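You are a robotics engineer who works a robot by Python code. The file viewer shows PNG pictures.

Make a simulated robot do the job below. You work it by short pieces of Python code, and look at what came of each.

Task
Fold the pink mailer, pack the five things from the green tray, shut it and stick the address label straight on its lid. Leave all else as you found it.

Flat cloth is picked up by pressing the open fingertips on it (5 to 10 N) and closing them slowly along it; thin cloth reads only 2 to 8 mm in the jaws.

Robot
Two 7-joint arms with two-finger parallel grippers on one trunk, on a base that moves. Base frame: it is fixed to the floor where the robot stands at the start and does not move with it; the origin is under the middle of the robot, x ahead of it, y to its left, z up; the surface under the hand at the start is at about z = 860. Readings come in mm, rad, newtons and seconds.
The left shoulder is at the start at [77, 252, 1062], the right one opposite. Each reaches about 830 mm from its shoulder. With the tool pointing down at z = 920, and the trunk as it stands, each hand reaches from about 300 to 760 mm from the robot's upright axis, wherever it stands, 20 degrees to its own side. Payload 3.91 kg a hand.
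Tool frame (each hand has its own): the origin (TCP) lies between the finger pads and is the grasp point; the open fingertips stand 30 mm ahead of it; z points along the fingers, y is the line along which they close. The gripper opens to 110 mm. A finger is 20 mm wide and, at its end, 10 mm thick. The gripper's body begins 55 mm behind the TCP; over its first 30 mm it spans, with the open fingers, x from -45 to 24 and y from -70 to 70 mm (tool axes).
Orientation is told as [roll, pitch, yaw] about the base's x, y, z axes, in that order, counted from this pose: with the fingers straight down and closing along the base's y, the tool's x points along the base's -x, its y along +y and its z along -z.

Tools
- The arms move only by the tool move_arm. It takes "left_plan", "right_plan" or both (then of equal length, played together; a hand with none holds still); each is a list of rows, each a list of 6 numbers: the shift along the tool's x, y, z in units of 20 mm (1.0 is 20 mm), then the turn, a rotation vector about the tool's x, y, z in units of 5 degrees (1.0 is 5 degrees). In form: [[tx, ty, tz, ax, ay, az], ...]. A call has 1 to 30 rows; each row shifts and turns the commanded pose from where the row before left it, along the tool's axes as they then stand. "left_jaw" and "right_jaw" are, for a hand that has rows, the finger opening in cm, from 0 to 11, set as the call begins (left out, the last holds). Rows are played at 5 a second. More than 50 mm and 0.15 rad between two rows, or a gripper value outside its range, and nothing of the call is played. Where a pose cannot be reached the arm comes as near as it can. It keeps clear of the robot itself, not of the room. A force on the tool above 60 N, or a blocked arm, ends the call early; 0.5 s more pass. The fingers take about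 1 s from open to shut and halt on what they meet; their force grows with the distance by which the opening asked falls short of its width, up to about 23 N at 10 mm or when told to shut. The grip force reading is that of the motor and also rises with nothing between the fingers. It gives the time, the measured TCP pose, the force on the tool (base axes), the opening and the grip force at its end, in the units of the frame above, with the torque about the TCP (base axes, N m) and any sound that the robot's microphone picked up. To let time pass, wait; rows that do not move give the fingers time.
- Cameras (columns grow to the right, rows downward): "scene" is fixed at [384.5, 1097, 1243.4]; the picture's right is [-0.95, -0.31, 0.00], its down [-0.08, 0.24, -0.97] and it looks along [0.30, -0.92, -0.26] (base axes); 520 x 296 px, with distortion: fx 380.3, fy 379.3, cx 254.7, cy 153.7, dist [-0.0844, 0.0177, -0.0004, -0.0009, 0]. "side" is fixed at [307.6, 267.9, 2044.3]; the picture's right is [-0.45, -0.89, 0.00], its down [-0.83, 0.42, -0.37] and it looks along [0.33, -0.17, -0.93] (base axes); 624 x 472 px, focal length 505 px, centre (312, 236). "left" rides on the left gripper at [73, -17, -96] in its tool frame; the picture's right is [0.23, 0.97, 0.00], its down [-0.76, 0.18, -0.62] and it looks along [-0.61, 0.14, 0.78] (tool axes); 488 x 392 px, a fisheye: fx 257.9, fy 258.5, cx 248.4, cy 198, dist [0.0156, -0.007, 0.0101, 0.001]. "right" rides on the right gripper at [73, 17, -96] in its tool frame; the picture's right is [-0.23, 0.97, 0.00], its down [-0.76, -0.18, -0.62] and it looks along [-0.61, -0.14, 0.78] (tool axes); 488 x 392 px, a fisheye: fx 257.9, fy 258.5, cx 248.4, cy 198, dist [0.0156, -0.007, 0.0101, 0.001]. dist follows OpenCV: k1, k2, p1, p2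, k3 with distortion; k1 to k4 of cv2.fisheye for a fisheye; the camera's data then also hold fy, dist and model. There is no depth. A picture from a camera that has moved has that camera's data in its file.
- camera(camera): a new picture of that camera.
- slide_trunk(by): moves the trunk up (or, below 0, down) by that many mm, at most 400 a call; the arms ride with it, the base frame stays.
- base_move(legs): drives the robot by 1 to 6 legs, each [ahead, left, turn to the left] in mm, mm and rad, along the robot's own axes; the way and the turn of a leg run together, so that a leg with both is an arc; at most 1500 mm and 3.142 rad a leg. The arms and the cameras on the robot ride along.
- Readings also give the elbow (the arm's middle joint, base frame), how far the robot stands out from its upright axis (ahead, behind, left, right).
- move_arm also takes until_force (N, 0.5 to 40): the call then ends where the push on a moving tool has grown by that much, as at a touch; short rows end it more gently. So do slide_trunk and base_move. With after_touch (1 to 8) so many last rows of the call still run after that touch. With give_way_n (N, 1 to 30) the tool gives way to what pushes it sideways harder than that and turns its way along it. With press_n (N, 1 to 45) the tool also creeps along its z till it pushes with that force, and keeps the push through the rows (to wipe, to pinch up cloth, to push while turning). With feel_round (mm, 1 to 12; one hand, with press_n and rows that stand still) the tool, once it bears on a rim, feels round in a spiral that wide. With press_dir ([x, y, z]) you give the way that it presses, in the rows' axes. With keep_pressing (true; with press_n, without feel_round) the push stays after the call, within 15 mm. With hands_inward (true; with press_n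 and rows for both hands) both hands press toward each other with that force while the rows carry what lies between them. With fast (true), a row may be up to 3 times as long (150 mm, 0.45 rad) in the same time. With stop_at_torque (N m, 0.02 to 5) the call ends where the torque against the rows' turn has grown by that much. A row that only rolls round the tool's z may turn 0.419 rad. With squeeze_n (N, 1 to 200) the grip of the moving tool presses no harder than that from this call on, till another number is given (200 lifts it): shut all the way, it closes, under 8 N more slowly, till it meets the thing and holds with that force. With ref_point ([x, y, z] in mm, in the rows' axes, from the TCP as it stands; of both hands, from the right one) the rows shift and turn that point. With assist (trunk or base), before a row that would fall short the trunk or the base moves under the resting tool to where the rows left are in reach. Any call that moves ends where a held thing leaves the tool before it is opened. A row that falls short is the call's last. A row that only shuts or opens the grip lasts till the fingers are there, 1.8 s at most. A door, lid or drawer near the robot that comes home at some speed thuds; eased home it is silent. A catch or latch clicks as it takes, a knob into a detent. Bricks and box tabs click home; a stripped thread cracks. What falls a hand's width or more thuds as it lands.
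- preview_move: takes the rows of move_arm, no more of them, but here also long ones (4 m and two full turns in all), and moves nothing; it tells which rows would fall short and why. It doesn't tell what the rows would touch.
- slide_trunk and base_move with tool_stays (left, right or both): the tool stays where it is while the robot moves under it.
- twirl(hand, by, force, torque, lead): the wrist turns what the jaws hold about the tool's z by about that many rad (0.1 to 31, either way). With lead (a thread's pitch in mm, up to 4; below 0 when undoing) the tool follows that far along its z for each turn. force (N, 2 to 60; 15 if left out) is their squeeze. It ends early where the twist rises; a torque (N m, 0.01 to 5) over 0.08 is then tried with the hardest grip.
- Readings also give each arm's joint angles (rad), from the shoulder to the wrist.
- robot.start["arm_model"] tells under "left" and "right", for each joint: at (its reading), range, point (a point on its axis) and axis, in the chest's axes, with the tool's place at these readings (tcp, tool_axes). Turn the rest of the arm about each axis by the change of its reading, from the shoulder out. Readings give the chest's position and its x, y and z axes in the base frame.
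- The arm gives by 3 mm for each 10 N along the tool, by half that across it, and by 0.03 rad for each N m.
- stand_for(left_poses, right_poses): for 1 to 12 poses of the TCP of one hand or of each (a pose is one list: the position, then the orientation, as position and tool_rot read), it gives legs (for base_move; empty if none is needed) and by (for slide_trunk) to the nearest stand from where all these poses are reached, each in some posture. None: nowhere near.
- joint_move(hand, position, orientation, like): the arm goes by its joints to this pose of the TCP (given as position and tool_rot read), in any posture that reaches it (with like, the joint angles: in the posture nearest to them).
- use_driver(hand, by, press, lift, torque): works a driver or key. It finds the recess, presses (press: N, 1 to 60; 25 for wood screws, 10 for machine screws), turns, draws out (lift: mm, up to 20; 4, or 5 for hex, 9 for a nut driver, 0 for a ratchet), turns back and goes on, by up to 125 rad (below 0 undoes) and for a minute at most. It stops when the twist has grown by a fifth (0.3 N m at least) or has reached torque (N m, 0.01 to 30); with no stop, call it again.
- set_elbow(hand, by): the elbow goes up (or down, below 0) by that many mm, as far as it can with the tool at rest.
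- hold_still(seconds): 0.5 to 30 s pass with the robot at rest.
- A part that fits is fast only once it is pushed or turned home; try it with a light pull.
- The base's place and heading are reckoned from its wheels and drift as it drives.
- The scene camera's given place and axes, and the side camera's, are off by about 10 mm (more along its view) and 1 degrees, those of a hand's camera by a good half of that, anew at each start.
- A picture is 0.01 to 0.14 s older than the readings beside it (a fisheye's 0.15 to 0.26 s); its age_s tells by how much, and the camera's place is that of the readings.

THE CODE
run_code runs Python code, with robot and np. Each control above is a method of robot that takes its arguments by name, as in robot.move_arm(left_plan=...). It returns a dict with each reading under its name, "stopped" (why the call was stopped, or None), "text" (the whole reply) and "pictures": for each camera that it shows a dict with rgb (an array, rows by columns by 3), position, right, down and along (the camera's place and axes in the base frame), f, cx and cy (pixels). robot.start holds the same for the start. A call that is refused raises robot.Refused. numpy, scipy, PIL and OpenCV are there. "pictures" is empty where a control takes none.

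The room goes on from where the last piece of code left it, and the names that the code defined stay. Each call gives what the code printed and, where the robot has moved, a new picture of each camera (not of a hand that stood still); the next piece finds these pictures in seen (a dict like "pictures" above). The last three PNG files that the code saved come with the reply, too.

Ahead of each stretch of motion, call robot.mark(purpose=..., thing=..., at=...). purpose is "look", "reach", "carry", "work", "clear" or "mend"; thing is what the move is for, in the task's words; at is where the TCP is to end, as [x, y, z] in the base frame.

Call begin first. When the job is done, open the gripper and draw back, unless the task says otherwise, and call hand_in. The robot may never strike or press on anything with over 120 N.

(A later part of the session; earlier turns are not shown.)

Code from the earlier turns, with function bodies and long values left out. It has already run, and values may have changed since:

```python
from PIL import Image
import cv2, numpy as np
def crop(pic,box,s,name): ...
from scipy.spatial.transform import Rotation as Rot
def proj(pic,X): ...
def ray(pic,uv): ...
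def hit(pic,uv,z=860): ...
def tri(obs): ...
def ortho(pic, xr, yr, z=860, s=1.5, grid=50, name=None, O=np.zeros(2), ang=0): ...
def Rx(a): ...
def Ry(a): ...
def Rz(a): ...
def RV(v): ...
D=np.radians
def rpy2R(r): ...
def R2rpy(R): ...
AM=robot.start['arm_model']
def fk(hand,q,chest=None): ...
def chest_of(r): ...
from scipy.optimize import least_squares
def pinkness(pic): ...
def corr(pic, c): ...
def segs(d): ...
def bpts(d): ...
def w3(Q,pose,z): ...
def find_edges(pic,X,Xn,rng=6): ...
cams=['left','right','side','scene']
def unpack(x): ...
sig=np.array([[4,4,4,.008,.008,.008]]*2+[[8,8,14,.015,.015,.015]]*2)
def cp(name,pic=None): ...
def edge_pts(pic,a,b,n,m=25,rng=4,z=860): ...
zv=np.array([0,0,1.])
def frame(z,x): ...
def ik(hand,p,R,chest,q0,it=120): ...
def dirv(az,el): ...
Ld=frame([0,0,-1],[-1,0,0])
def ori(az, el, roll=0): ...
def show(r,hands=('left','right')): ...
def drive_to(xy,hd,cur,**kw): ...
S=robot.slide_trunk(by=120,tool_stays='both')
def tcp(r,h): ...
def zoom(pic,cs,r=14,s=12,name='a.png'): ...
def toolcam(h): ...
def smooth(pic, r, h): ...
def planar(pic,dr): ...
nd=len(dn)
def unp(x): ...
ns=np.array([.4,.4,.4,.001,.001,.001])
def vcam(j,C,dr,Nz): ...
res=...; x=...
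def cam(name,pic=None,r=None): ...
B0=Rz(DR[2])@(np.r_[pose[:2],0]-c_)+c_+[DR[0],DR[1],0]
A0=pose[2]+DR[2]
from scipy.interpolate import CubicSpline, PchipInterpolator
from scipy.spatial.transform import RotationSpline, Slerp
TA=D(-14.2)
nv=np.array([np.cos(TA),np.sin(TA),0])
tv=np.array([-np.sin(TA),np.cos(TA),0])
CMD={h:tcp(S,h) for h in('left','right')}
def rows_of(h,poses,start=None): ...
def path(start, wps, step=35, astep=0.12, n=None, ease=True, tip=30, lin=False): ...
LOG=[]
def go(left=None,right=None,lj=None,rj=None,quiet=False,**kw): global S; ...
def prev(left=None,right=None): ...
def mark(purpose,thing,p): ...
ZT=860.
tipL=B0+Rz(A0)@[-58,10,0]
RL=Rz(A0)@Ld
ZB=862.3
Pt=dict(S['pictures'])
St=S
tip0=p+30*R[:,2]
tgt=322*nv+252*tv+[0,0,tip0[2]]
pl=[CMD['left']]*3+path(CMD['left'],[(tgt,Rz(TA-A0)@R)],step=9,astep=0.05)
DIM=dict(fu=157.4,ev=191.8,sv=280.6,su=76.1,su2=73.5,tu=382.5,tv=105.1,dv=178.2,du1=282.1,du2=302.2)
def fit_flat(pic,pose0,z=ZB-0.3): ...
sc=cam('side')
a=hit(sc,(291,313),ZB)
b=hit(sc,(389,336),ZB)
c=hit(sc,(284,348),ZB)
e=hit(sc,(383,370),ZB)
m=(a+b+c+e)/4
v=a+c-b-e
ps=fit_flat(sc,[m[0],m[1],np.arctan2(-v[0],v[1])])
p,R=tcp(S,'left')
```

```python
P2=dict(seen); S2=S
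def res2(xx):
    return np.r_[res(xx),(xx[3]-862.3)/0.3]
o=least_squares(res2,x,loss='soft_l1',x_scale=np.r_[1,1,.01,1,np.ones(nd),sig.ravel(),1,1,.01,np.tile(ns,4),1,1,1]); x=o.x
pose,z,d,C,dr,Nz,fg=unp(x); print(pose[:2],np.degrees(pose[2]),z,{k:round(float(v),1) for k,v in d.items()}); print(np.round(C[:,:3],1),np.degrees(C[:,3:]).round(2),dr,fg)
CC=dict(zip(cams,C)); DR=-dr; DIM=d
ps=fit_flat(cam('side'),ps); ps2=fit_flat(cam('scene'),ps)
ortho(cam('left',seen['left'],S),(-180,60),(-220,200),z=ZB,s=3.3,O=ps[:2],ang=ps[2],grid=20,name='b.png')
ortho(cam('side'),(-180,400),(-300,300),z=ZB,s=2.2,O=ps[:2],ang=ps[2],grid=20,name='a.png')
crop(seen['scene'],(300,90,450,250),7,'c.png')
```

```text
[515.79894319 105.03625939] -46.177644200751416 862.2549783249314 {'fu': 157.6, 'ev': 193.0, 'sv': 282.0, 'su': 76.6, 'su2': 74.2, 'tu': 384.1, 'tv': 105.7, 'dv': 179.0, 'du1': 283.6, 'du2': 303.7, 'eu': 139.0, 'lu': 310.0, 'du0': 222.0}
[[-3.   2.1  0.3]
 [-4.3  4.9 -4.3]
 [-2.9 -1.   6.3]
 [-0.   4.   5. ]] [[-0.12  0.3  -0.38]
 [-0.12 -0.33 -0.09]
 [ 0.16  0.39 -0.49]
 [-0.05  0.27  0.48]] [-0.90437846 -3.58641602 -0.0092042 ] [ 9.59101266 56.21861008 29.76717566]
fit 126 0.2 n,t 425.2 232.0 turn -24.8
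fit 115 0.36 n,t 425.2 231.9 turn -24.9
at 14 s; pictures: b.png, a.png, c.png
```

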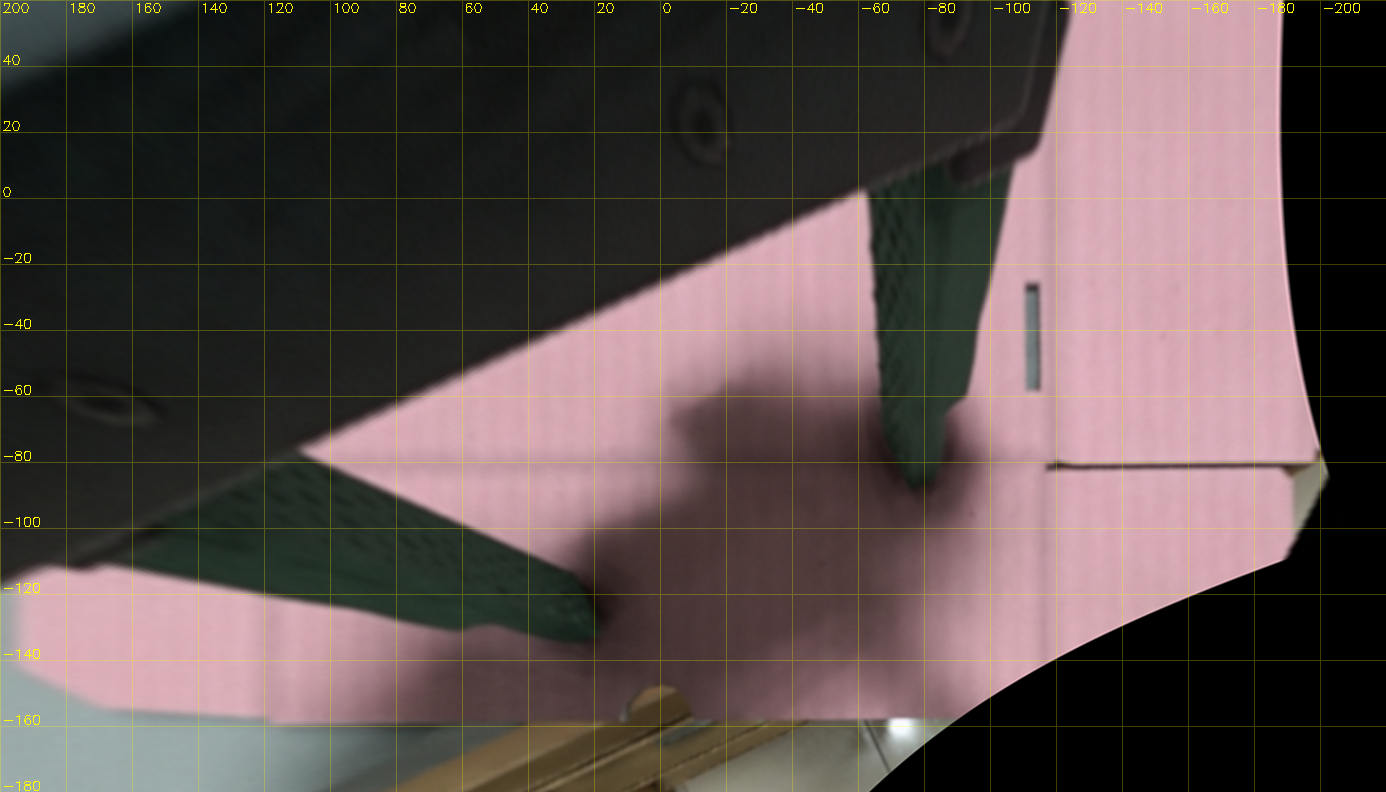

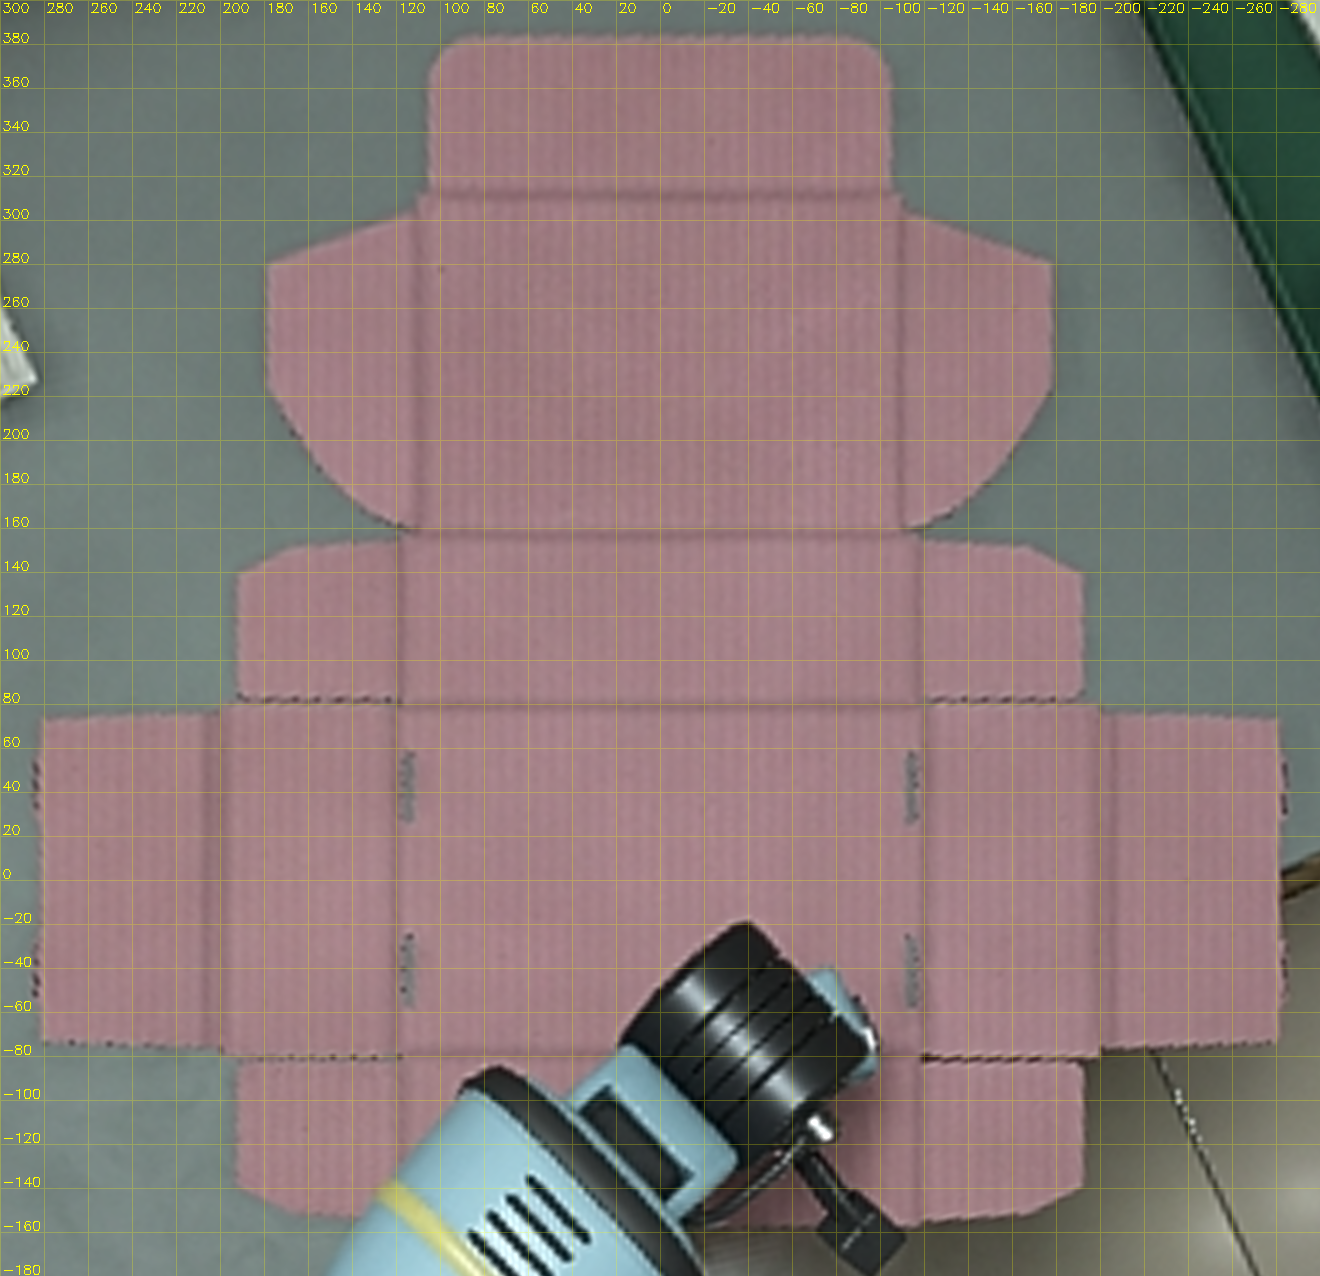

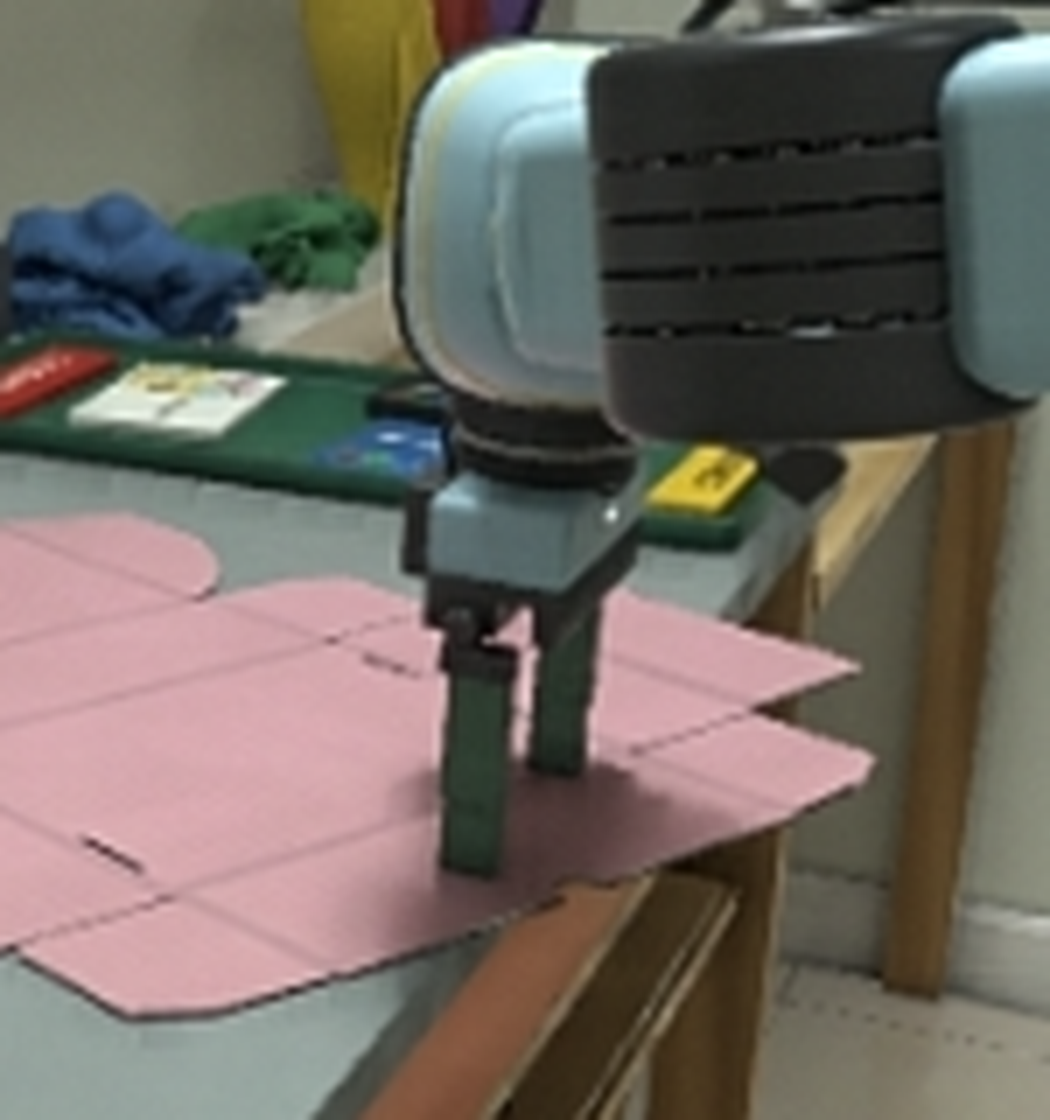

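```python
UF=79.; UH=157.; UT=311.5; VE=117.5; VS=120.5; V1=199.5; V2=206.5; VL=109.5
PAN={'bot':(None,None,[(-UF,-VS),(UF,-VS),(UF,VS),(-UF,VS)]),
 'front':('bot',((-UF,0),(-1,0)),[(-UF,-VE),(-157.5,-VE),(-157.5,VE),(-UF,VE)]),
 'back':('bot',((UF,0),(1,0)),[(UF,-VE),(UH,-VE),(UH,VE),(UF,VE)]),
 'lid':('back',((UH,0),(1,0)),[(UH,-VL),(UT,-VL),(UT,VL),(UH,VL)]),
 'tuck':('lid',((UT,0),(1,0)),[(UT,-105.5),(366,-105.5),(379,-100),(384,-87),(384,87),(379,100),(366,105.5),(UT,105.5)])}
for s_,g in(('L',1),('R',-1)):
    for nm,par,k in(('ef','front',-1),('eb','back',1)):
        PAN[nm+s_]=(par,((0,g*VE),(0,g)),[(k*82.5,g*VE),(k*82.5,g*188),(k*87,g*192.5),(k*139,g*192.5),(k*152,g*167),(k*155.5,g*VE)])
    PAN['dust'+s_]=('lid',((0,g*VL),(0,g)),[(160,g*VL),(163,g*126),(176,g*146),(197,g*164),(224,g*178.5),(280.5,g*178.5),(304,g*VL)])
    PAN['out'+s_]=('bot',((0,g*VS),(0,g)),[(-80,g*VS),(-80,g*V1),(80,g*V1),(80,g*VS)])
    PAN['sp'+s_]=('out'+s_,((0,g*V1),(0,g)),[(-76.5,g*V1),(-76.5,g*V2),(76.5,g*V2),(76.5,g*V1)])
    PAN['in'+s_]=('sp'+s_,((0,g*V2),(0,g)),[(-76.5,g*V2),(-73.5,g*281.5),(73.5,g*281.5),(76.5,g*V2)])
def bframe(n,t,th,z=None): return (n*nv+t*tv+[0,0,(ZB-1) if z is None else z],Rz(TA+D(th)))
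def ptf(B,ang):
    T={'bot':B}
    for k,(par,hg,poly) in PAN.items():
        if par is None: continue
        p,R=T[par]; c=np.r_[hg[0],0.]; ax=np.cross(np.r_[hg[1],0.],zv); Rh=RV(ax*D(ang.get(k,0)))
        T[k]=(p+R@(c-Rh@c),R@Rh)
    return T
def polys(B,ang):
    T=ptf(B,ang); return {k:T[k][0]+np.c_[np.array(PAN[k][2],float),np.zeros(len(PAN[k][2]))]@T[k][1].T for k in PAN}
SMP={}
for k,(par,hg,poly) in PAN.items():
    q=np.array(poly,float); pts=[a+(b-a)*t for a,b in zip(q,np.roll(q,-1,0)) for t in np.linspace(0,1,int(np.linalg.norm(b-a)/4)+2)]
    for u in np.arange(q[:,0].min(),q[:,0].max(),7):
        for v in np.arange(q[:,1].min(),q[:,1].max(),7):
            if cv2.pointPolygonTest(q.astype(np.float32),(float(u),float(v)),False)>0: pts.append((u,v))
    SMP[k]=np.c_[np.array(pts),np.zeros(len(pts))]
def hand_boxes(h,w):
    sg=1 if h=='left' else -1
    return {'f+':[(-10,w/2,5),(10,w/2+10,30)],'F+':[(-10,w/2,-55),(10,w/2+15,5)],'f-':[(-10,-w/2-10,5),(10,-w/2,30)],'F-':[(-10,-w/2-15,-55),(10,-w/2,5)],
     'body':[(-45,-70,-108),(24,70,-55)],'neck':[(-40,-40,-150),(40,40,-108)],'wrist':[(-52,-52,-235),(52,52,-150)],
     'cam':[(58,-sg*17-20,-125),(100,-sg*17+20,-84)],'stalk':[(24,-sg*17-8,-135),(75,-sg*17+12,-110)]}
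def sdbox(X,lo,hi):
    c=(np.array(lo)+hi)/2; e=(np.array(hi)-lo)/2; q=np.abs(X-c)-e
    return np.linalg.norm(np.maximum(q,0),axis=1)+np.minimum(q.max(1),0)
def hand_pts(h,w):
    o={}
    for k,(lo,hi) in hand_boxes(h,w).items():
        g=np.meshgrid(*[np.linspace(a,b,max(2,int((b-a)/14)+1)) for a,b in zip(lo,hi)]); o[k]=np.stack(g,-1).reshape(-1,3)
    return o
NEDGE=311.
def clear(h,pose,w,B,ang,lim=12,skip=(),other=None):
    p,R=pose; T=ptf(B,ang); out=[]; hb=hand_boxes(h,w)
    for k in PAN:
        X=(T[k][0]+SMP[k]@T[k][1].T-p)@R
        for b,(lo,hi) in hb.items():
            if (k,b[0].lower()) in skip: continue
            dd=sdbox(X,lo,hi).min()-1
            if dd<lim: out.append((round(float(dd)),k,b))
    for b,X in hand_pts(h,w).items():
        Wp=p+X@R.T; q=np.c_[NEDGE-Wp@nv,Wp[:,2]-860.3]; dd=(np.linalg.norm(np.maximum(q,0),axis=1)+np.minimum(q.max(1),0)).min()
        if dd<lim: out.append((round(float(dd)),'table',b))
        if other is not None:
            oh,(p2,R2),w2=other; Y=(Wp-p2)@R2; dd=min(sdbox(Y,lo,hi).min() for lo,hi in hand_boxes(oh,w2).values())
            if dd<lim+15: out.append((round(float(dd)),'hand',b))
    return sorted(out)[:6]
def draw(pic,B,ang,box=None,s=3,hands=(),only=None):
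    box=box or (0,0,pic['rgb'].shape[1],pic['rgb'].shape[0])
    im=Image.fromarray(pic['rgb']).crop(box); im=np.array(im.resize((int(im.width*s),int(im.height*s)),Image.BICUBIC))
    def line(a,b,col):
        uv=proj(pic,a+np.linspace(0,1,10)[:,None]*(b-a))
        if (uv>-999).all(): cv2.polylines(im,[(((uv-box[:2]+.5)*s-.5)*16).astype(np.int32)],False,col,1,cv2.LINE_AA,4)
    if B is not None:
      for k,q in polys(B,ang).items():
        if only and k not in only: continue
        for a,b in zip(q,np.roll(q,-1,0)): line(a,b,(0,255,255))
    for h,(p,R),w in hands:
        for k,(lo,hi) in hand_boxes(h,w).items():
            c=np.array([[ (lo,hi)[i][0],(lo,hi)[j][1],(lo,hi)[l][2]] for i in(0,1) for j in(0,1) for l in(0,1)],float)@R.T+p
            for i in range(8):
                for m in(1,2,4):
                    if not i&m: line(c[i],c[i|m],(255,255,0))
    return im
def save(im,n): Image.fromarray(im).save(n)
def ikpath(h,poses,q0,chest=None,first=150):
    chest=chest or chest_of(S); q=np.array(q0,float); out=[]
    for i,(p,R) in enumerate(poses):
        q,e,er,mg,el=ik(h,p,R,chest,q,it=first if i==0 else 25); out.append((q.copy(),e+er,mg,el))
    return out
def ik(hand,p,R,chest,q0,it=120):
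    q=np.array(q0,float); rg=np.array(AM[hand]['range']); mid=rg.mean(1); hw=(rg[:,1]-rg[:,0])/2
    for i in range(it):
        T,Rt,pts,ax=fk(hand,q,chest)
        e=np.r_[(p-T)/200,Rot.from_matrix(R@Rt.T).as_rotvec()]
        J=np.vstack([np.cross(ax,T-pts).T/200,ax.T]); Ji=J.T@np.linalg.inv(J@J.T+1e-4*np.eye(6))
        g=-((q-mid)/hw)**5/hw*0.25*(i<it-3)
        dq=Ji@e+(np.eye(7)-Ji@J)@g; dq*=min(1,0.25/max(np.abs(dq).max(),1e-9)); q=np.clip(q+dq,rg[:,0],rg[:,1])
    T,Rt,pts,ax=fk(hand,q,chest)
    return q,np.linalg.norm(p-T),np.degrees(Rot.from_matrix(R@Rt.T).magnitude()),np.min(hw-np.abs(q-mid)),pts[3]
def comp(A,Bq): return (A[0]+A[1]@Bq[0],A[1]@Bq[1])
def inv(A): return (-A[1].T@A[0],A[1].T)
def about(A,c,w): R=RV(w); return (c+R@(A[0]-c),R@A[1])
Bnow=bframe(425.2,232,-24.8); Bsq=bframe(331,250,0)
for side in(1,-1):
    Rg=frame(dirv(30,0),dirv(30+90*side,0)); G=(np.array([-124,-62,0.])-30*Rg[:,2],Rg)
    seq=[(Bnow,{}),(bframe(378,241,-12),{}),(Bsq,{})]+[(Bsq,{'front':a}) for a in(30,60,90,110,130,90)]
    lev=about(Bsq,NEDGE*nv+[0,0,860.3],-tv*D(25)); seq.append((lev,{'front':90}))
    ps_=[comp(ptf(B,a)['front'],G) for B,a in seq]
    print('camera side',side)
    best=None
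    for q5,q6,q7 in((0.3,-1.2,-2),(0.3,-1.2,0),(0.3,-1.2,2)):
        o=ikpath('right',ps_,[0.9,0.7,-1.3,2.1,q5,q6,q7]); sc=min(a[2]-a[1] for a in o)
        if best is None or sc>best[0]: best=(sc,o)
    for (B,a),pz,o in zip(seq,ps_,best[1]): print(a,o[0].round(1),round(o[1],1),round(o[2],2),o[3].round(0),clear('right',pz,2,B,a,skip=(('front','f'),)))
save(draw(cam('scene'),Bnow,{},(200,70,470,260),5,[('left',tcp(S,'left'),100)]),'a.png')
save(draw(cam('side'),Bnow,{},(190,170,480,472),4,[('left',tcp(S,'left'),100)]),'b.png')
```

```text
camera side 1
{} [-0.  -0.3 -0.4  1.8  1.2  0.2 -0.1] 0.0 0.11 [-190.  158.  884.] []
{} [-0.1 -0.2 -0.3  2.   1.1 -0.1  0.2] 0.0 0.25 [-240.  123.  886.] []
{} [-0.1  0.2 -0.4  2.1  1.3 -0.1  0.3] 0.0 0.39 [-267.   14.  884.] []
{'front': 30} [-0.   0.  -0.3  2.4  0.3 -1.   1.5] 0.0 0.1 [-222.   59.  867.] []
{'front': 60} [ 0.5  0.2 -0.4  2.4  0.5 -1.7  2.1] 0.0 0.16 [-73. -26. 862.] []
{'front': 90} [ 1.   0.4 -0.6  2.   1.1 -1.7  2.6] 0.0 0.28 [  37. -130.  944.] []
{'front': 110} [ 1.3  0.5 -0.9  1.6  1.6 -1.6  2.6] 0.0 0.37 [  84. -162. 1015.] []
{'front': 130} [ 1.5  0.4 -1.2  1.2  2.  -1.6  2.5] 0.0 0.37 [ 126. -144. 1057.] []
{'front': 90} [ 1.5  0.7 -1.3  2.   1.4 -1.2  2.7] 0.0 0.26 [  61. -218. 1069.] []
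{'front': 90} [ 1.   0.7 -1.1  2.3  0.8 -1.2  2.7] 0.0 0.26 [  -5. -209.  990.] []
camera side -1
{} [ 0.5  0.3 -1.1  1.8 -1.3 -1.1 -0.1] 0.0 0.67 [-81. -52. 866.] []
{} [ 0.5  0.5 -1.1  2.  -1.3 -0.9 -0. ] 0.0 0.49 [-120. -118.  888.] []
{} [ 0.4  0.7 -1.2  2.1 -1.4 -0.7  0.2] 0.0 0.39 [-145. -172.  922.] []
{'front': 30} [ 0.7  0.8 -1.2  2.4 -0.2 -1.  -0.3] 0.0 0.1 [ -89. -202.  950.] []
{'front': 60} [ 1.1  0.8 -1.1  2.4  0.7 -1.2 -0.3] 0.0 0.16 [  -6. -215.  997.] []
{'front': 90} [ 1.3  0.7 -1.1  2.   1.4 -1.3 -0.4] 0.0 0.53 [  55. -207. 1040.] []
{'front': 110} [ 1.5  0.6 -1.2  1.6  1.7 -1.4 -0.5] 0.0 0.59 [  92. -187. 1060.] []
{'front': 130} [ 1.5  0.4 -1.3  1.2  2.  -1.6 -0.6] 0.0 0.4 [ 129. -147. 1067.] []
{'front': 90} [ 1.5  0.7 -1.4  2.   1.5 -1.1 -0.4] 0.0 0.53 [  65. -223. 1086.] []
{'front': 90} [ 1.4  0.8 -1.4  2.3  0.8 -1.  -0.2] 0.0 0.26 [  25. -235. 1054.] []
at 14 s; pictures: a.png, b.png
```

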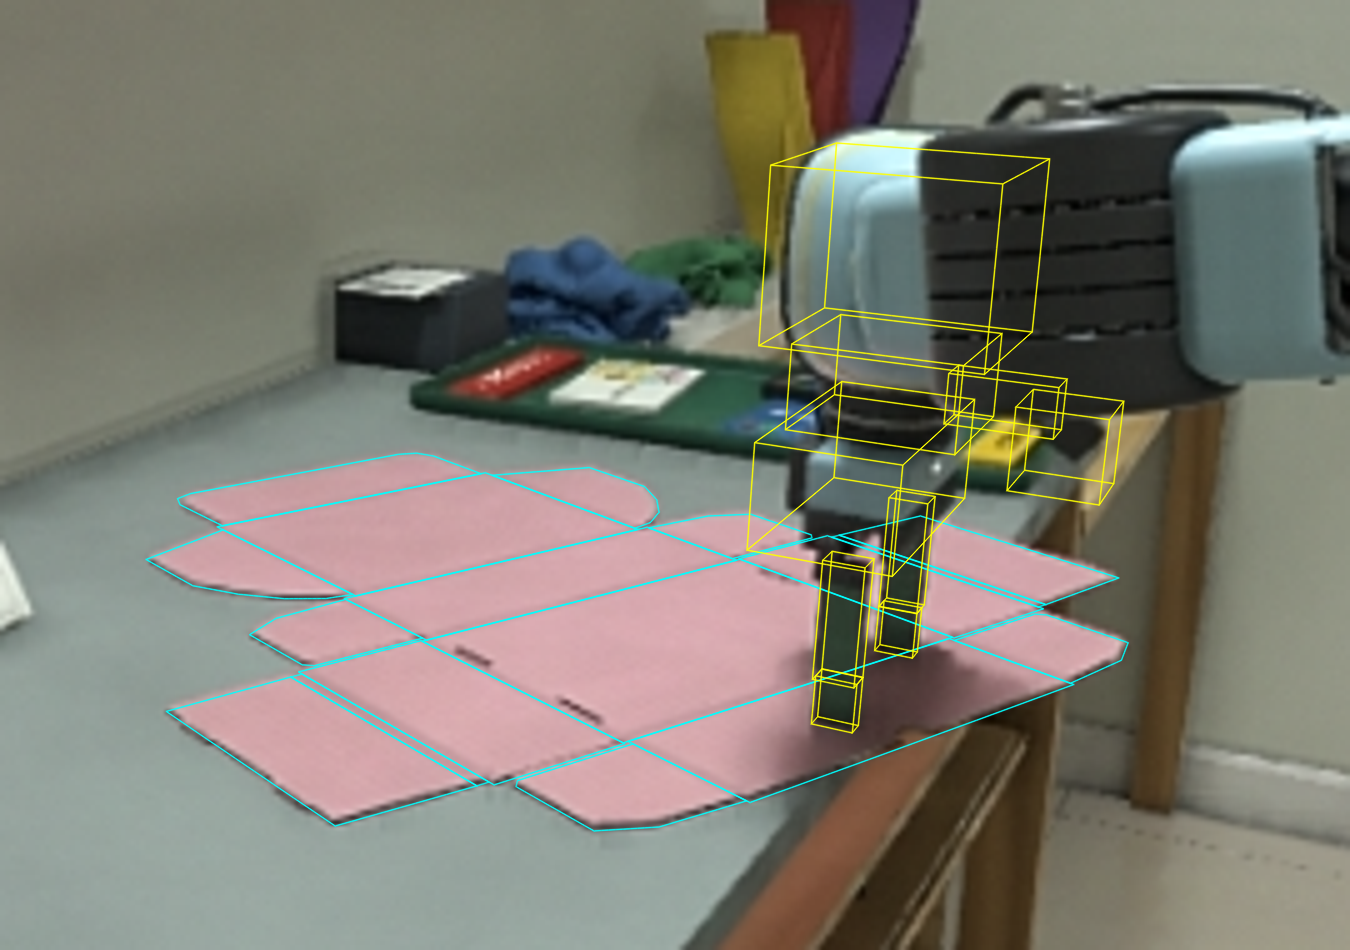

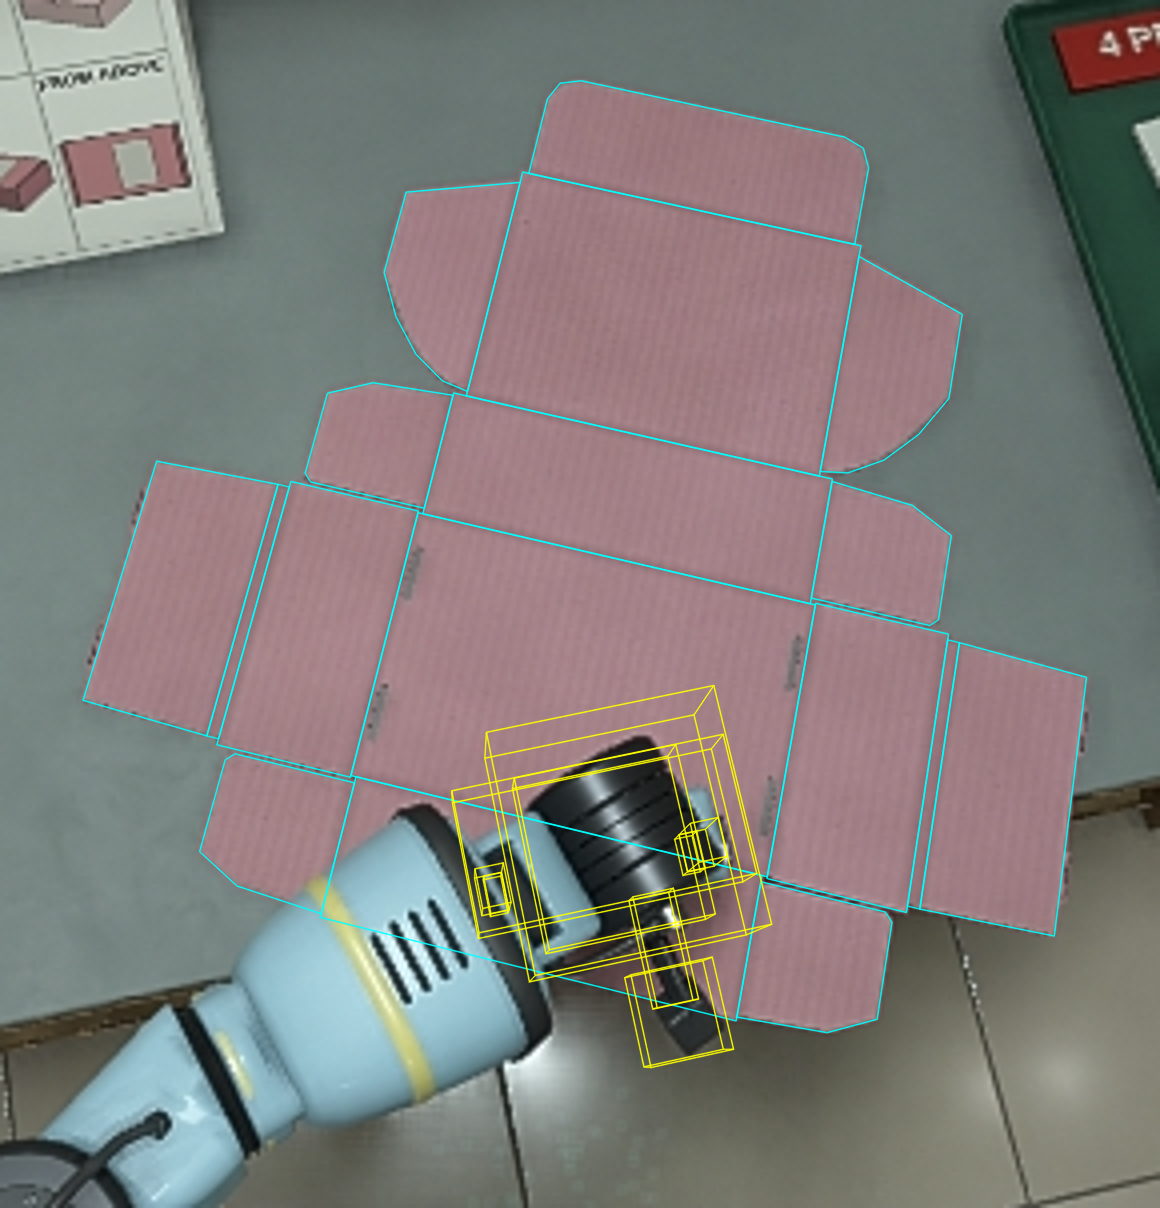

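```python
lev=about(Bsq,NEDGE*nv+[0,0,860.3],-tv*D(25))
def flapG(u,v,az,side):
    R=frame(dirv(-az,0),dirv(-az+90*side,0)); return (np.array([u,v,0.])-30*R[:,2],R)
qL=S['left_joint angles']
for side in(1,-1):
  for (u,v,az) in((235,135,50),(235,135,60),(215,130,70),(245,140,70),(215,128,80)):
    G_=flapG(u,v,az,side)
    st=[(lev,{'front':90,'back':-12,'lid':-6}),(Bsq,{'front':90,'back':45}),(Bsq,{'front':80,'back':90}),(Bsq,{'front':80,'back':112})]
    pz=[comp(ptf(B,a)['dustL'],G_) for B,a in st]
    o=ikpath('left',pz,[1.5,0.6,-1.2,1.2,-0.6,0.7,0 if side==1 else -2.5])
    print(side,(u,v,az),[(round(a[1]),round(a[2],2)) for a in o],o[0][0].round(1),o[-1][0].round(1),[clear('left',p_,2,B,a,skip=(('dustL','f'),))[:2] for p_,(B,a) in zip(pz,st)])
Rg=frame(dirv(30,0),dirv(-60,0)); G=(np.array([-124,-62,0.])-30*Rg[:,2],Rg)
seq=[(Bnow,{})]+[(bframe(425.2-25*a/130,232+10*a/130,-24.8*(1-a/130)),{'front':a}) for a in(20,40,60,90,110,130)]
ps_=[comp(ptf(B,a)['front'],G) for B,a in seq]
for (B,a),pz,o in zip(seq,ps_,ikpath('right',ps_,[0.5,0.4,-1.1,1.8,-1.3,-1.1,0])): print(a,o[0].round(1),round(o[1],1),round(o[2],2),o[3].round(0),clear('right',pz,2,B,a,skip=(('front','f'),),lim=25))
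```

```text
1 (235, 135, 50) [(0, np.float64(0.76)), (0, np.float64(0.38)), (0, np.float64(0.36)), (0, np.float64(0.17))] [ 1.2  0.4 -0.8  0.8 -0.4  0.7 -0.5] [ 1.2  0.3 -0.6  0.7 -0.3  1.8 -2.2] [[(-24, 'inL', 'wrist'), (-15, 'table', 'body')], [(-74, 'table', 'wrist'), (-25, 'inL', 'wrist')], [(-53, 'table', 'wrist'), (-28, 'inL', 'wrist')], [(-69, 'table', 'wrist'), (-30, 'inL', 'wrist')]]
1 (235, 135, 60) [(0, np.float64(0.29)), (8, np.float64(0.05)), (915, np.float64(0.0)), (928, np.float64(0.0))] [ 1.4  0.2 -0.9  0.3 -0.4  1.1 -0.5] [ 3.  -0.4 -0.1  0.   0.4  2.  -2.1] [[(-13, 'table', 'body'), (-3, 'table', 'wrist')], [(-51, 'table', 'wrist'), (-15, 'table', 'body')], [(-21, 'table', 'wrist'), (8, 'ebL', 'body')], [(-38, 'table', 'wrist'), (-7, 'inL', 'wrist')]]
1 (215, 130, 70) [(14, np.float64(0.25)), (14, np.float64(0.25)), (0, np.float64(0.55)), (0, np.float64(0.5))] [ 1.4  0.2 -0.9  0.3 -0.4  1.3 -0.5] [ 1.1  0.5 -0.7  1.  -0.5  1.5 -2.1] [[(-13, 'table', 'body'), (-1, 'table', 'wrist')], [(-38, 'table', 'wrist'), (-16, 'table', 'body')], [(-2, 'table', 'wrist'), (4, 'ebL', 'body')], [(-22, 'table', 'wrist'), (3, 'inL', 'wrist')]]
1 (245, 140, 70) [(42, np.float64(0.25)), (27, np.float64(0.0)), (877, np.float64(0.0)), (900, np.float64(0.0))] [ 1.5  0.2 -0.9  0.3 -0.4  1.3 -0.5] [ 3.  -0.4 -0.6  0.  -0.1  2.  -3. ] [[(-9, 'table', 'body'), (2, 'table', 'wrist')], [(-17, 'table', 'wrist'), (6, 'table', 'body')], [], [(6, 'table', 'wrist')]]
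1 (215, 128, 80) [(47, np.float64(0.25)), (30, np.float64(0.0)), (774, np.float64(0.0)), (800, np.float64(0.0))] [ 1.5  0.2 -1.   0.3 -0.5  1.4 -0.4] [ 3.  -0.4 -1.1  0.  -0.6  2.  -3. ] [[(-10, 'table', 'body'), (4, 'table', 'wrist')], [(-8, 'table', 'wrist'), (-1, 'table', 'body')], [], []]
-1 (235, 135, 50) [(20, np.float64(0.0)), (72, np.float64(0.0)), (107, np.float64(0.0)), (188, np.float64(0.0))] [ 1.1  0.   0.1  0.8 -1.5  1.  -3. ] [ 1.4  0.   0.6  0.  -1.4  2.  -3. ] [[(-24, 'inL', 'wrist'), (-13, 'table', 'body')], [(-74, 'table', 'wrist'), (-25, 'inL', 'wrist')], [(-53, 'table', 'wrist'), (-28, 'inL', 'wrist')], [(-69, 'table', 'wrist'), (-32, 'table', 'cam')]]
-1 (235, 135, 60) [(32, np.float64(0.0)), (80, np.float64(0.0)), (98, np.float64(0.0)), (149, np.float64(0.0))] [ 1.4  0.1  0.2  0.3 -1.5  1.2 -3. ] [ 1.2 -0.1  0.6  0.7 -1.4  2.  -3. ] [[(-11, 'table', 'body'), (-3, 'table', 'wrist')], [(-51, 'table', 'wrist'), (-7, 'table', 'cam')], [(-21, 'table', 'wrist'), (-7, 'table', 'cam')], [(-38, 'table', 'wrist'), (-20, 'table', 'cam')]]
-1 (215, 130, 70) [(51, np.float64(0.0)), (84, np.float64(0.0)), (97, np.float64(0.0)), (113, np.float64(0.0))] [ 1.5  0.1 -0.1  0.1 -1.3  1.4 -3. ] [ 1.  -0.   0.4  1.  -1.5  2.  -3. ] [[(-11, 'table', 'body'), (-1, 'table', 'wrist')], [(-38, 'table', 'wrist'), (-9, 'table', 'cam')], [(-10, 'table', 'cam'), (-9, 'inL', 'cam')], [(-23, 'table', 'cam'), (-22, 'table', 'wrist')]]
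-1 (245, 140, 70) [(80, np.float64(0.07)), (98, np.float64(0.0)), (91, np.float64(0.0)), (108, np.float64(0.0))] [ 1.4  0.2 -0.3  0.4 -1.1  1.3 -2.9] [ 1.  -0.1  0.5  1.1 -1.5  2.  -3. ] [[(-7, 'table', 'body'), (2, 'table', 'wrist')], [(-17, 'table', 'wrist')], [], [(4, 'inL', 'cam'), (5, 'table', 'cam')]]
-1 (215, 128, 80) [(84, np.float64(0.07)), (103, np.float64(0.0)), (713, np.float64(0.0)), (746, np.float64(0.0))] [ 1.4  0.2 -0.4  0.4 -1.   1.5 -2.9] [ 3.  -0.4 -0.7  0.  -1.5  1.7 -3. ] [[(-8, 'table', 'body'), (4, 'table', 'wrist')], [(-8, 'table', 'wrist'), (6, 'table', 'cam')], [(10, 'inL', 'cam'), (12, 'table', 'cam')], [(-3, 'inL', 'cam'), (-3, 'table', 'cam')]]
{} [ 0.5  0.3 -1.1  1.8 -1.3 -1.  -0.1] 0.0 0.67 [-93. -42. 863.] [(21, 'efR', 'F+'), (21, 'efR', 'F-'), (23, 'table', 'f+'), (24, 'table', 'f-')]
{'front': 20} [ 0.5  0.3 -0.9  2.1 -0.7 -1.1 -0.4] 0.0 0.41 [-91. -55. 866.] [(21, 'efR', 'F+'), (21, 'efR', 'F-')]
{'front': 40} [ 0.6  0.3 -0.8  2.2 -0.1 -1.3 -0.6] 0.0 0.29 [-52. -77. 880.] [(21, 'efR', 'F+'), (21, 'efR', 'F-')]
{'front': 60} [ 0.8  0.4 -0.7  2.2  0.4 -1.5 -0.5] 0.0 0.35 [   4. -114.  916.] [(21, 'efR', 'F+'), (21, 'efR', 'F-')]
{'front': 90} [ 1.2  0.5 -0.8  1.8  1.2 -1.5 -0.5] 0.0 0.49 [  71. -154.  992.] [(21, 'efR', 'F+'), (21, 'efR', 'F-')]
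{'front': 110} [ 1.4  0.4 -1.   1.3  1.6 -1.6 -0.6] 0.0 0.45 [ 117. -149. 1046.] [(21, 'efR', 'F+'), (21, 'efR', 'F-')]
{'front': 130} [ 1.6  0.2 -1.2  0.7  1.9 -1.8 -0.9] 0.0 0.21 [ 171.  -79. 1084.] [(21, 'efR', 'F+'), (21, 'efR', 'F-'), (23, 'bot', 'f-'), (25, 'table', 'f-')]
at 14 s; pictures: none, as the robot has not moved
```

```python
Gw=comp(Bnow,G); pre=(Gw[0]-110*Gw[1][:,2]+[0,0,70],Gw[1])
qg=ik('right',pre[0],pre[1],chest_of(S),[0.5,0.5,-1.0,1.9,-1.3,-1.1,0]); print(qg, pre[0]@Rz(TA))
qa=np.array(S['right_joint angles'])
for s_ in np.linspace(0,1,11):
    T,Rt,pts,_=fk('right',qa+(qg[0]-qa)*s_,chest_of(S)); print(round(s_,1),(T@Rz(TA)).round(0),(Rt[:,2]@Rz(TA)).round(2),'wrist',(pts[5]@Rz(TA)).round(0),'elbow',(pts[3]@Rz(TA)).round(0))
```

```text
(array([ 0.18640622,  0.29241   , -1.08711375,  2.23365049, -1.40944596,
       -1.04318657, -0.37215551]), np.float64(4.591667681496435e-13), np.float64(1.9920464253207365e-14), np.float64(0.27961950518871337), array([-189.10093667,  -25.74189839,  863.30747954])) [147.20574774 215.04129333 931.3       ]
0.0 [ 133.  -46. 1150.] [ 0.  0. -1.] wrist [ 133.  -46. 1340.] elbow [ -79. -267. 1381.]
0.1 [ 174. -104. 1102.] [ 0.15 -0.03 -0.99] wrist [ 146.  -98. 1290.] elbow [ -83. -301. 1324.]
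0.2 [ 202. -149. 1044.] [ 0.27 -0.09 -0.96] wrist [ 151. -133. 1226.] elbow [ -90. -324. 1261.]
0.3 [ 217. -176.  981.] [ 0.37 -0.14 -0.92] wrist [ 147. -149. 1155.] elbow [ -98. -333. 1195.]
0.4 [ 223. -178.  918.] [ 0.47 -0.18 -0.87] wrist [ 135. -144. 1083.] elbow [-108. -329. 1128.]
0.5 [ 223. -154.  863.] [ 0.57 -0.19 -0.8 ] wrist [ 115. -117. 1016.] elbow [-120. -311. 1064.]
0.6 [ 218. -105.  824.] [ 0.67 -0.18 -0.72] wrist [ 90. -72. 960.] elbow [-132. -282. 1006.]
0.7 [210. -35. 807.] [ 0.79 -0.12 -0.6 ] wrist [ 61. -12. 922.] elbow [-144. -241.  955.]
0.8 [197.  49. 818.] [ 0.89 -0.04 -0.45] wrist [ 28.  57. 903.] elbow [-156. -190.  913.]
0.9 [177. 136. 860.] [ 0.97  0.04 -0.25] wrist [ -7. 129. 907.] elbow [-167. -133.  882.]
1.0 [147. 215. 931.] [1.   0.09 0.  ] wrist [-42. 198. 931.] elbow [-177.  -71.  863.]
at 14 s; pictures: none, as the robot has not moved
```

```python
pre=(Gw[0]-105*Gw[1][:,2]+[0,0,110]-45*tv,Gw[1])
q0=np.array([0.4,0.8,-1.1,2.2,-1.3,-0.6,0])
def ik_plain(hand,p,R,chest,q0,it=80):
    q=np.array(q0,float); rg=np.array(AM[hand]['range'])
    for i in range(it):
        T,Rt,pts,ax=fk(hand,q,chest); e=np.r_[(p-T)/200,Rot.from_matrix(R@Rt.T).as_rotvec()]
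        J=np.vstack([np.cross(ax,T-pts).T/200,ax.T]); dq=J.T@np.linalg.solve(J@J.T+1e-4*np.eye(6),e); dq*=min(1,0.15/max(np.abs(dq).max(),1e-9)); q=np.clip(q+dq,rg[:,0],rg[:,1])
    return q,np.linalg.norm(e)
qg,e=ik_plain('right',pre[0],pre[1],chest_of(S),q0); print(qg.round(2),e)
tr=np.array([fk('right',qa+(qg-qa)*s_,chest_of(S))[0]@Rz(TA) for s_ in np.linspace(0,1,11)]); print(tr.round(0).tolist())
assert e<1e-3 and tr[:,0].max()<260
p,R=CMD['left']; t0=p+30*R[:,2]
hov=430*nv+440*tv+[0,0,1010]
pl=path(CMD['left'],[(t0+[0,0,45],R),(hov,Rz(TA)@Rx(D(-20))@Ld)],step=40)
prev(left=pl)
mark('clear','pink mailer',pl[-1][0]); go(left=pl,lj=40)
mark('reach','pink mailer front wall',Gw[0])
S=robot.joint_move(hand='right',position=[float(a) for a in pre[0]],orientation=[float(a) for a in R2rpy(pre[1])],like=[float(a) for a in qg]); show(S)
CMD['right']=pre; print((tcp(S,'right')[0]-pre[0]).round(1),S['right_elbow'])
Gp=(Gw[0]-55*Gw[1][:,2],Gw[1])
pr=path(CMD['right'],[(Gp[0]+30*Gp[1][:,2],Gp[1])],step=30); prev(right=pr+path(Gp,[(Gw[0]+30*Gw[1][:,2],Gw[1])]))
```

```text
[ 0.28  0.44 -1.11  2.43 -1.25 -1.16 -0.46] 9.663926935044892e-16
[[133.0, -46.0, 1150.0], [167.0, -101.0, 1102.0], [189.0, -142.0, 1049.0], [203.0, -163.0, 992.0], [210.0, -162.0, 939.0], [213.0, -138.0, 894.0], [213.0, -93.0, 864.0], [209.0, -32.0, 854.0], [199.0, 39.0, 868.0], [181.0, 110.0, 908.0], [152.0, 170.0, 971.0]]
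every row is in reach
left off plan [ 0.8 -0.  -2.7] 0.6
t 16.3 stopped None
  left [ 528.1  330.8 1035.5] [-19.7   0.5 -14.4] F [0.5, -0.1, 0.4] T [0.0, 0.03, 0.03] w 39.6 g 0.1 q [ 1.88  0.57 -1.37  1.18 -1.4   1.52 -2.54]
  > left joints allow a turn about the tool's z of: [0.349, -5.585]
Traceback (most recent call last):
  File "code21", line 19, in <module>
    S=robot.joint_move(hand='right',position=[float(a) for a in pre[0]],orientation=[float(a) for a in R2rpy(pre[1])],like=[float(a) for a in qg]); show(S)
Refused: it found no way there; nothing moved
at 16 s; pictures: scene, left, side
```

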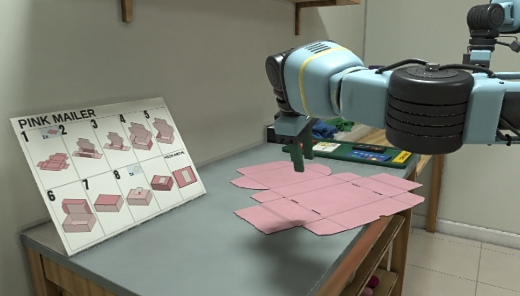

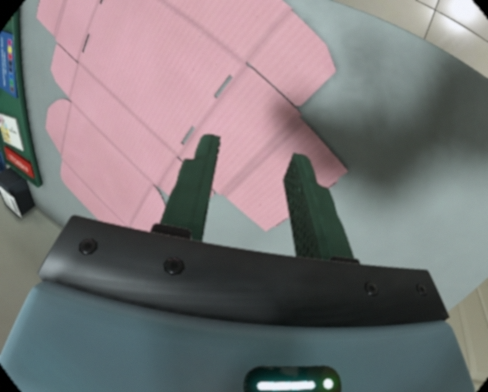

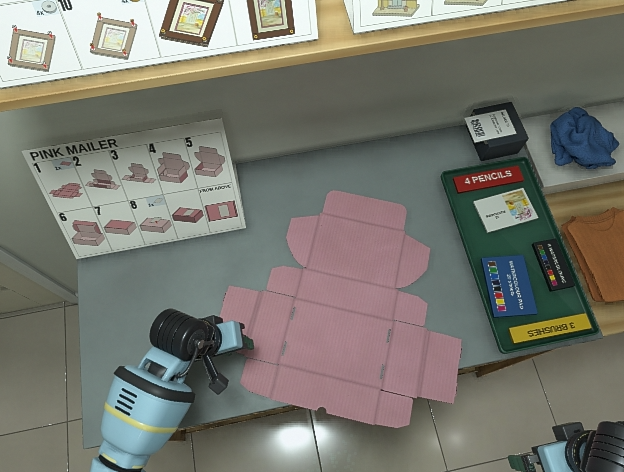

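```python
CMD['right']=tcp(S,'right')
def tipof(A): return (A[0]+30*A[1][:,2],A[1])
Gp=(Gw[0]-55*Gw[1][:,2],Gw[1])
pr=path(CMD['right'],[(tipof(Gp)[0]-40*Gp[1][:,2]+[0,0,30],Gp[1]),tipof(Gp)],step=40); print(len(pr))
r=prev(right=pr); print(r.keys())
for i,o in enumerate(ikpath('right',pr,S['right_joint angles'],first=25)): print(i,o[0].round(1),round(o[1],1),round(o[2],2),(o[3]@Rz(TA)).round(0))
fold=[comp(ptf(B,a)['front'],G) for B,a in seq]
prev(right=pr[3::4]+[Gp]+fold)
```

```text
23
right hand would fall short: row 4, 5, 6, 7, 8, 9, 10, 11, 12, 13, 14, 15, 16, 17, 18, 19, 20, 21, 22 (row 4: joint 4 at its end (1 is at the shoulder); short by 11.0 mm and 0.052 rad; another posture of the arm reaches the last pose; with assist the robot looks for a place from which the rows are in reach)
dict_keys(['stopped', 'text', 'right hand would fall short', 'pictures'])
0 [ 0.2  2.1  0.6  2.4  2.2 -1.4  1. ] 0.0 0.15 [ -65. -274. 1367.]
1 [ 0.1  2.2  0.8  2.4  2.1 -1.4  1. ] 0.0 0.09 [ -49. -267. 1371.]
2 [-0.   2.2  0.9  2.5  2.1 -1.4  1.2] 0.0 0.03 [ -26. -250. 1383.]
3 [-0.1  2.3  1.1  2.5  2.  -1.4  1.3] 10.2 0.0 [   2. -228. 1392.]
4 [-0.2  2.4  1.2  2.5  2.  -1.4  1.4] 25.6 0.0 [  32. -200. 1400.]
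5 [-0.3  2.5  1.3  2.5  1.9 -1.5  1.5] 35.8 0.0 [  62. -166. 1404.]
6 [-0.4  2.6  1.4  2.5  1.8 -1.5  1.6] 52.0 0.0 [  84. -157. 1390.]
7 [-0.5  2.6  1.4  2.5  1.7 -1.6  1.7] 78.2 0.0 [ 100. -156. 1372.]
8 [-0.6  2.6  1.4  2.5  1.6 -1.7  1.8] 109.3 0.0 [ 114. -156. 1353.]
9 [-0.7  2.6  1.4  2.5  1.5 -1.8  1.9] 143.5 0.0 [ 129. -156. 1327.]
10 [-0.8  2.6  1.4  2.5  1.5 -2.   2. ] 181.3 0.0 [ 146. -156. 1290.]
11 [-0.9  2.6  1.3  2.5  1.4 -2.   2.1] 207.2 0.0 [ 155. -157. 1262.]
12 [-1.   2.6  1.2  2.5  1.4 -2.   2.2] 239.8 0.0 [ 161. -158. 1229.]
13 [-1.1  2.6  1.1  2.5  1.5 -2.   2.5] 281.7 0.0 [ 164. -158. 1189.]
14 [-1.2  2.6  1.1  2.5  1.6 -2.   2.7] 314.8 0.0 [ 164. -159. 1187.]
15 [-1.2  2.6  1.   2.4  1.6 -2.   2.8] 343.8 0.0 [ 163. -159. 1185.]
16 [-1.2  2.6  0.9  2.3  1.7 -2.   2.8] 374.3 0.0 [ 163. -161. 1183.]
17 [-1.2  2.6  0.9  2.2  1.7 -2.   2.9] 406.6 0.0 [ 162. -162. 1181.]
18 [-1.2  2.6  0.8  2.1  1.8 -2.   3. ] 441.9 0.0 [ 161. -163. 1179.]
19 [-1.2  2.6  0.7  2.   1.8 -2.   3. ] 474.7 0.0 [ 160. -165. 1177.]
20 [-1.2  2.6  0.6  1.9  1.8 -2.   3. ] 504.4 0.0 [ 159. -166. 1176.]
21 [-1.2  2.6  0.6  1.8  1.7 -2.   3. ] 530.5 0.0 [ 159. -167. 1175.]
22 [-1.2  2.6  0.5  1.8  1.7 -2.   3. ] 542.6 0.0 [ 158. -168. 1175.]
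right hand would fall short: row 1, 2, 3, 4, 5, 6, 7, 8, 9, 10, 12, 13 (row 1: joint 4 at its end (1 is at the shoulder); short by 11.0 mm and 0.035 rad; another posture of the arm reaches the last pose; with assist the robot looks for a place from which the rows are in reach)
at 16 s; pictures: scene, side
```

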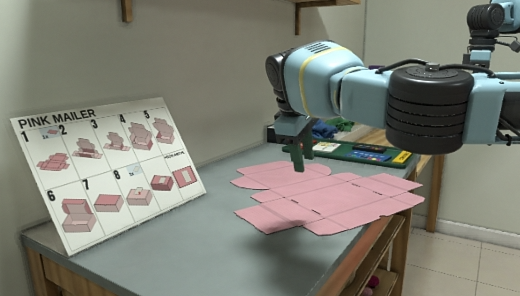

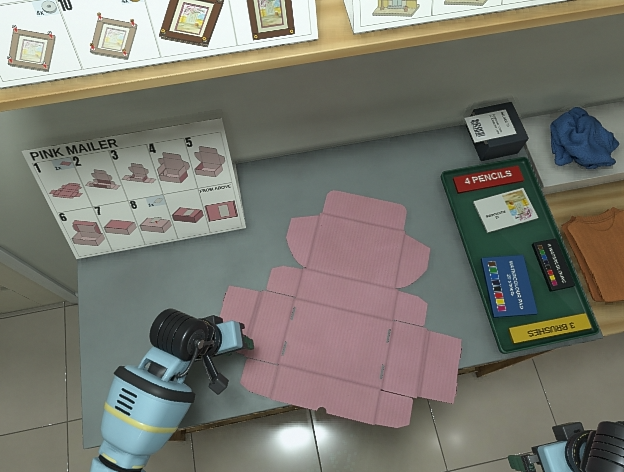

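```python
rng_=np.random.default_rng(0); cand=[]; chs=chest_of(S); qa=np.array(S['right_joint angles']); pa=fk('right',qa,chs)[0]
Rs=Slerp([0,1],Rot.from_matrix([CMD['right'][1],Gw[1]]))
for k in range(500):
    f=rng_.uniform(0.55,1); R=Rs(f).as_matrix(); p=rng_.uniform(140,215)*nv+rng_.uniform(20,215)*tv+[0,0,rng_.uniform(870,1020)]
    q0=np.array([rng_.uniform(0.2,1.2),rng_.uniform(0.5,1.3),-1.1,2.2,rng_.uniform(-1.3,0.8),-1,0])
    q,e=ik_plain('right',p,R,chs,q0,it=30)
    rg=np.array(AM['right']['range']); mg=np.min(np.minimum(q-rg[:,0],rg[:,1]-q))
    if e>1e-3 or mg<0.15: continue
    tr=np.array([fk('right',qa+(q-qa)*s_,chs)[0] for s_ in np.linspace(0,1,11)])
    u=(p-pa)/np.linalg.norm(p-pa); dv=tr-pa; dev=np.linalg.norm(dv-np.clip(dv@u,0,np.linalg.norm(p-pa))[:,None]*u,axis=1).max(); sink=p[2]-tr[:,2].min()
    L=np.linalg.norm(np.diff(tr,axis=0),axis=1).sum()+np.linalg.norm(p-Gp[0])
    if dev<185 and sink<35: cand.append((L+100*(1-f),dev,sink,p,R,q,tr,f))
cand.sort(key=lambda a:a[0]); print(len(cand))
for c in cand[:8]: print(round(c[0]),round(c[1]),round(c[2]),(c[3]@Rz(TA)).round(0),round(c[7],2),c[5].round(2),'max n',(c[6]@nv).max().round(0))
```

```text
0
at 16 s; pictures: none, as the robot has not moved
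```

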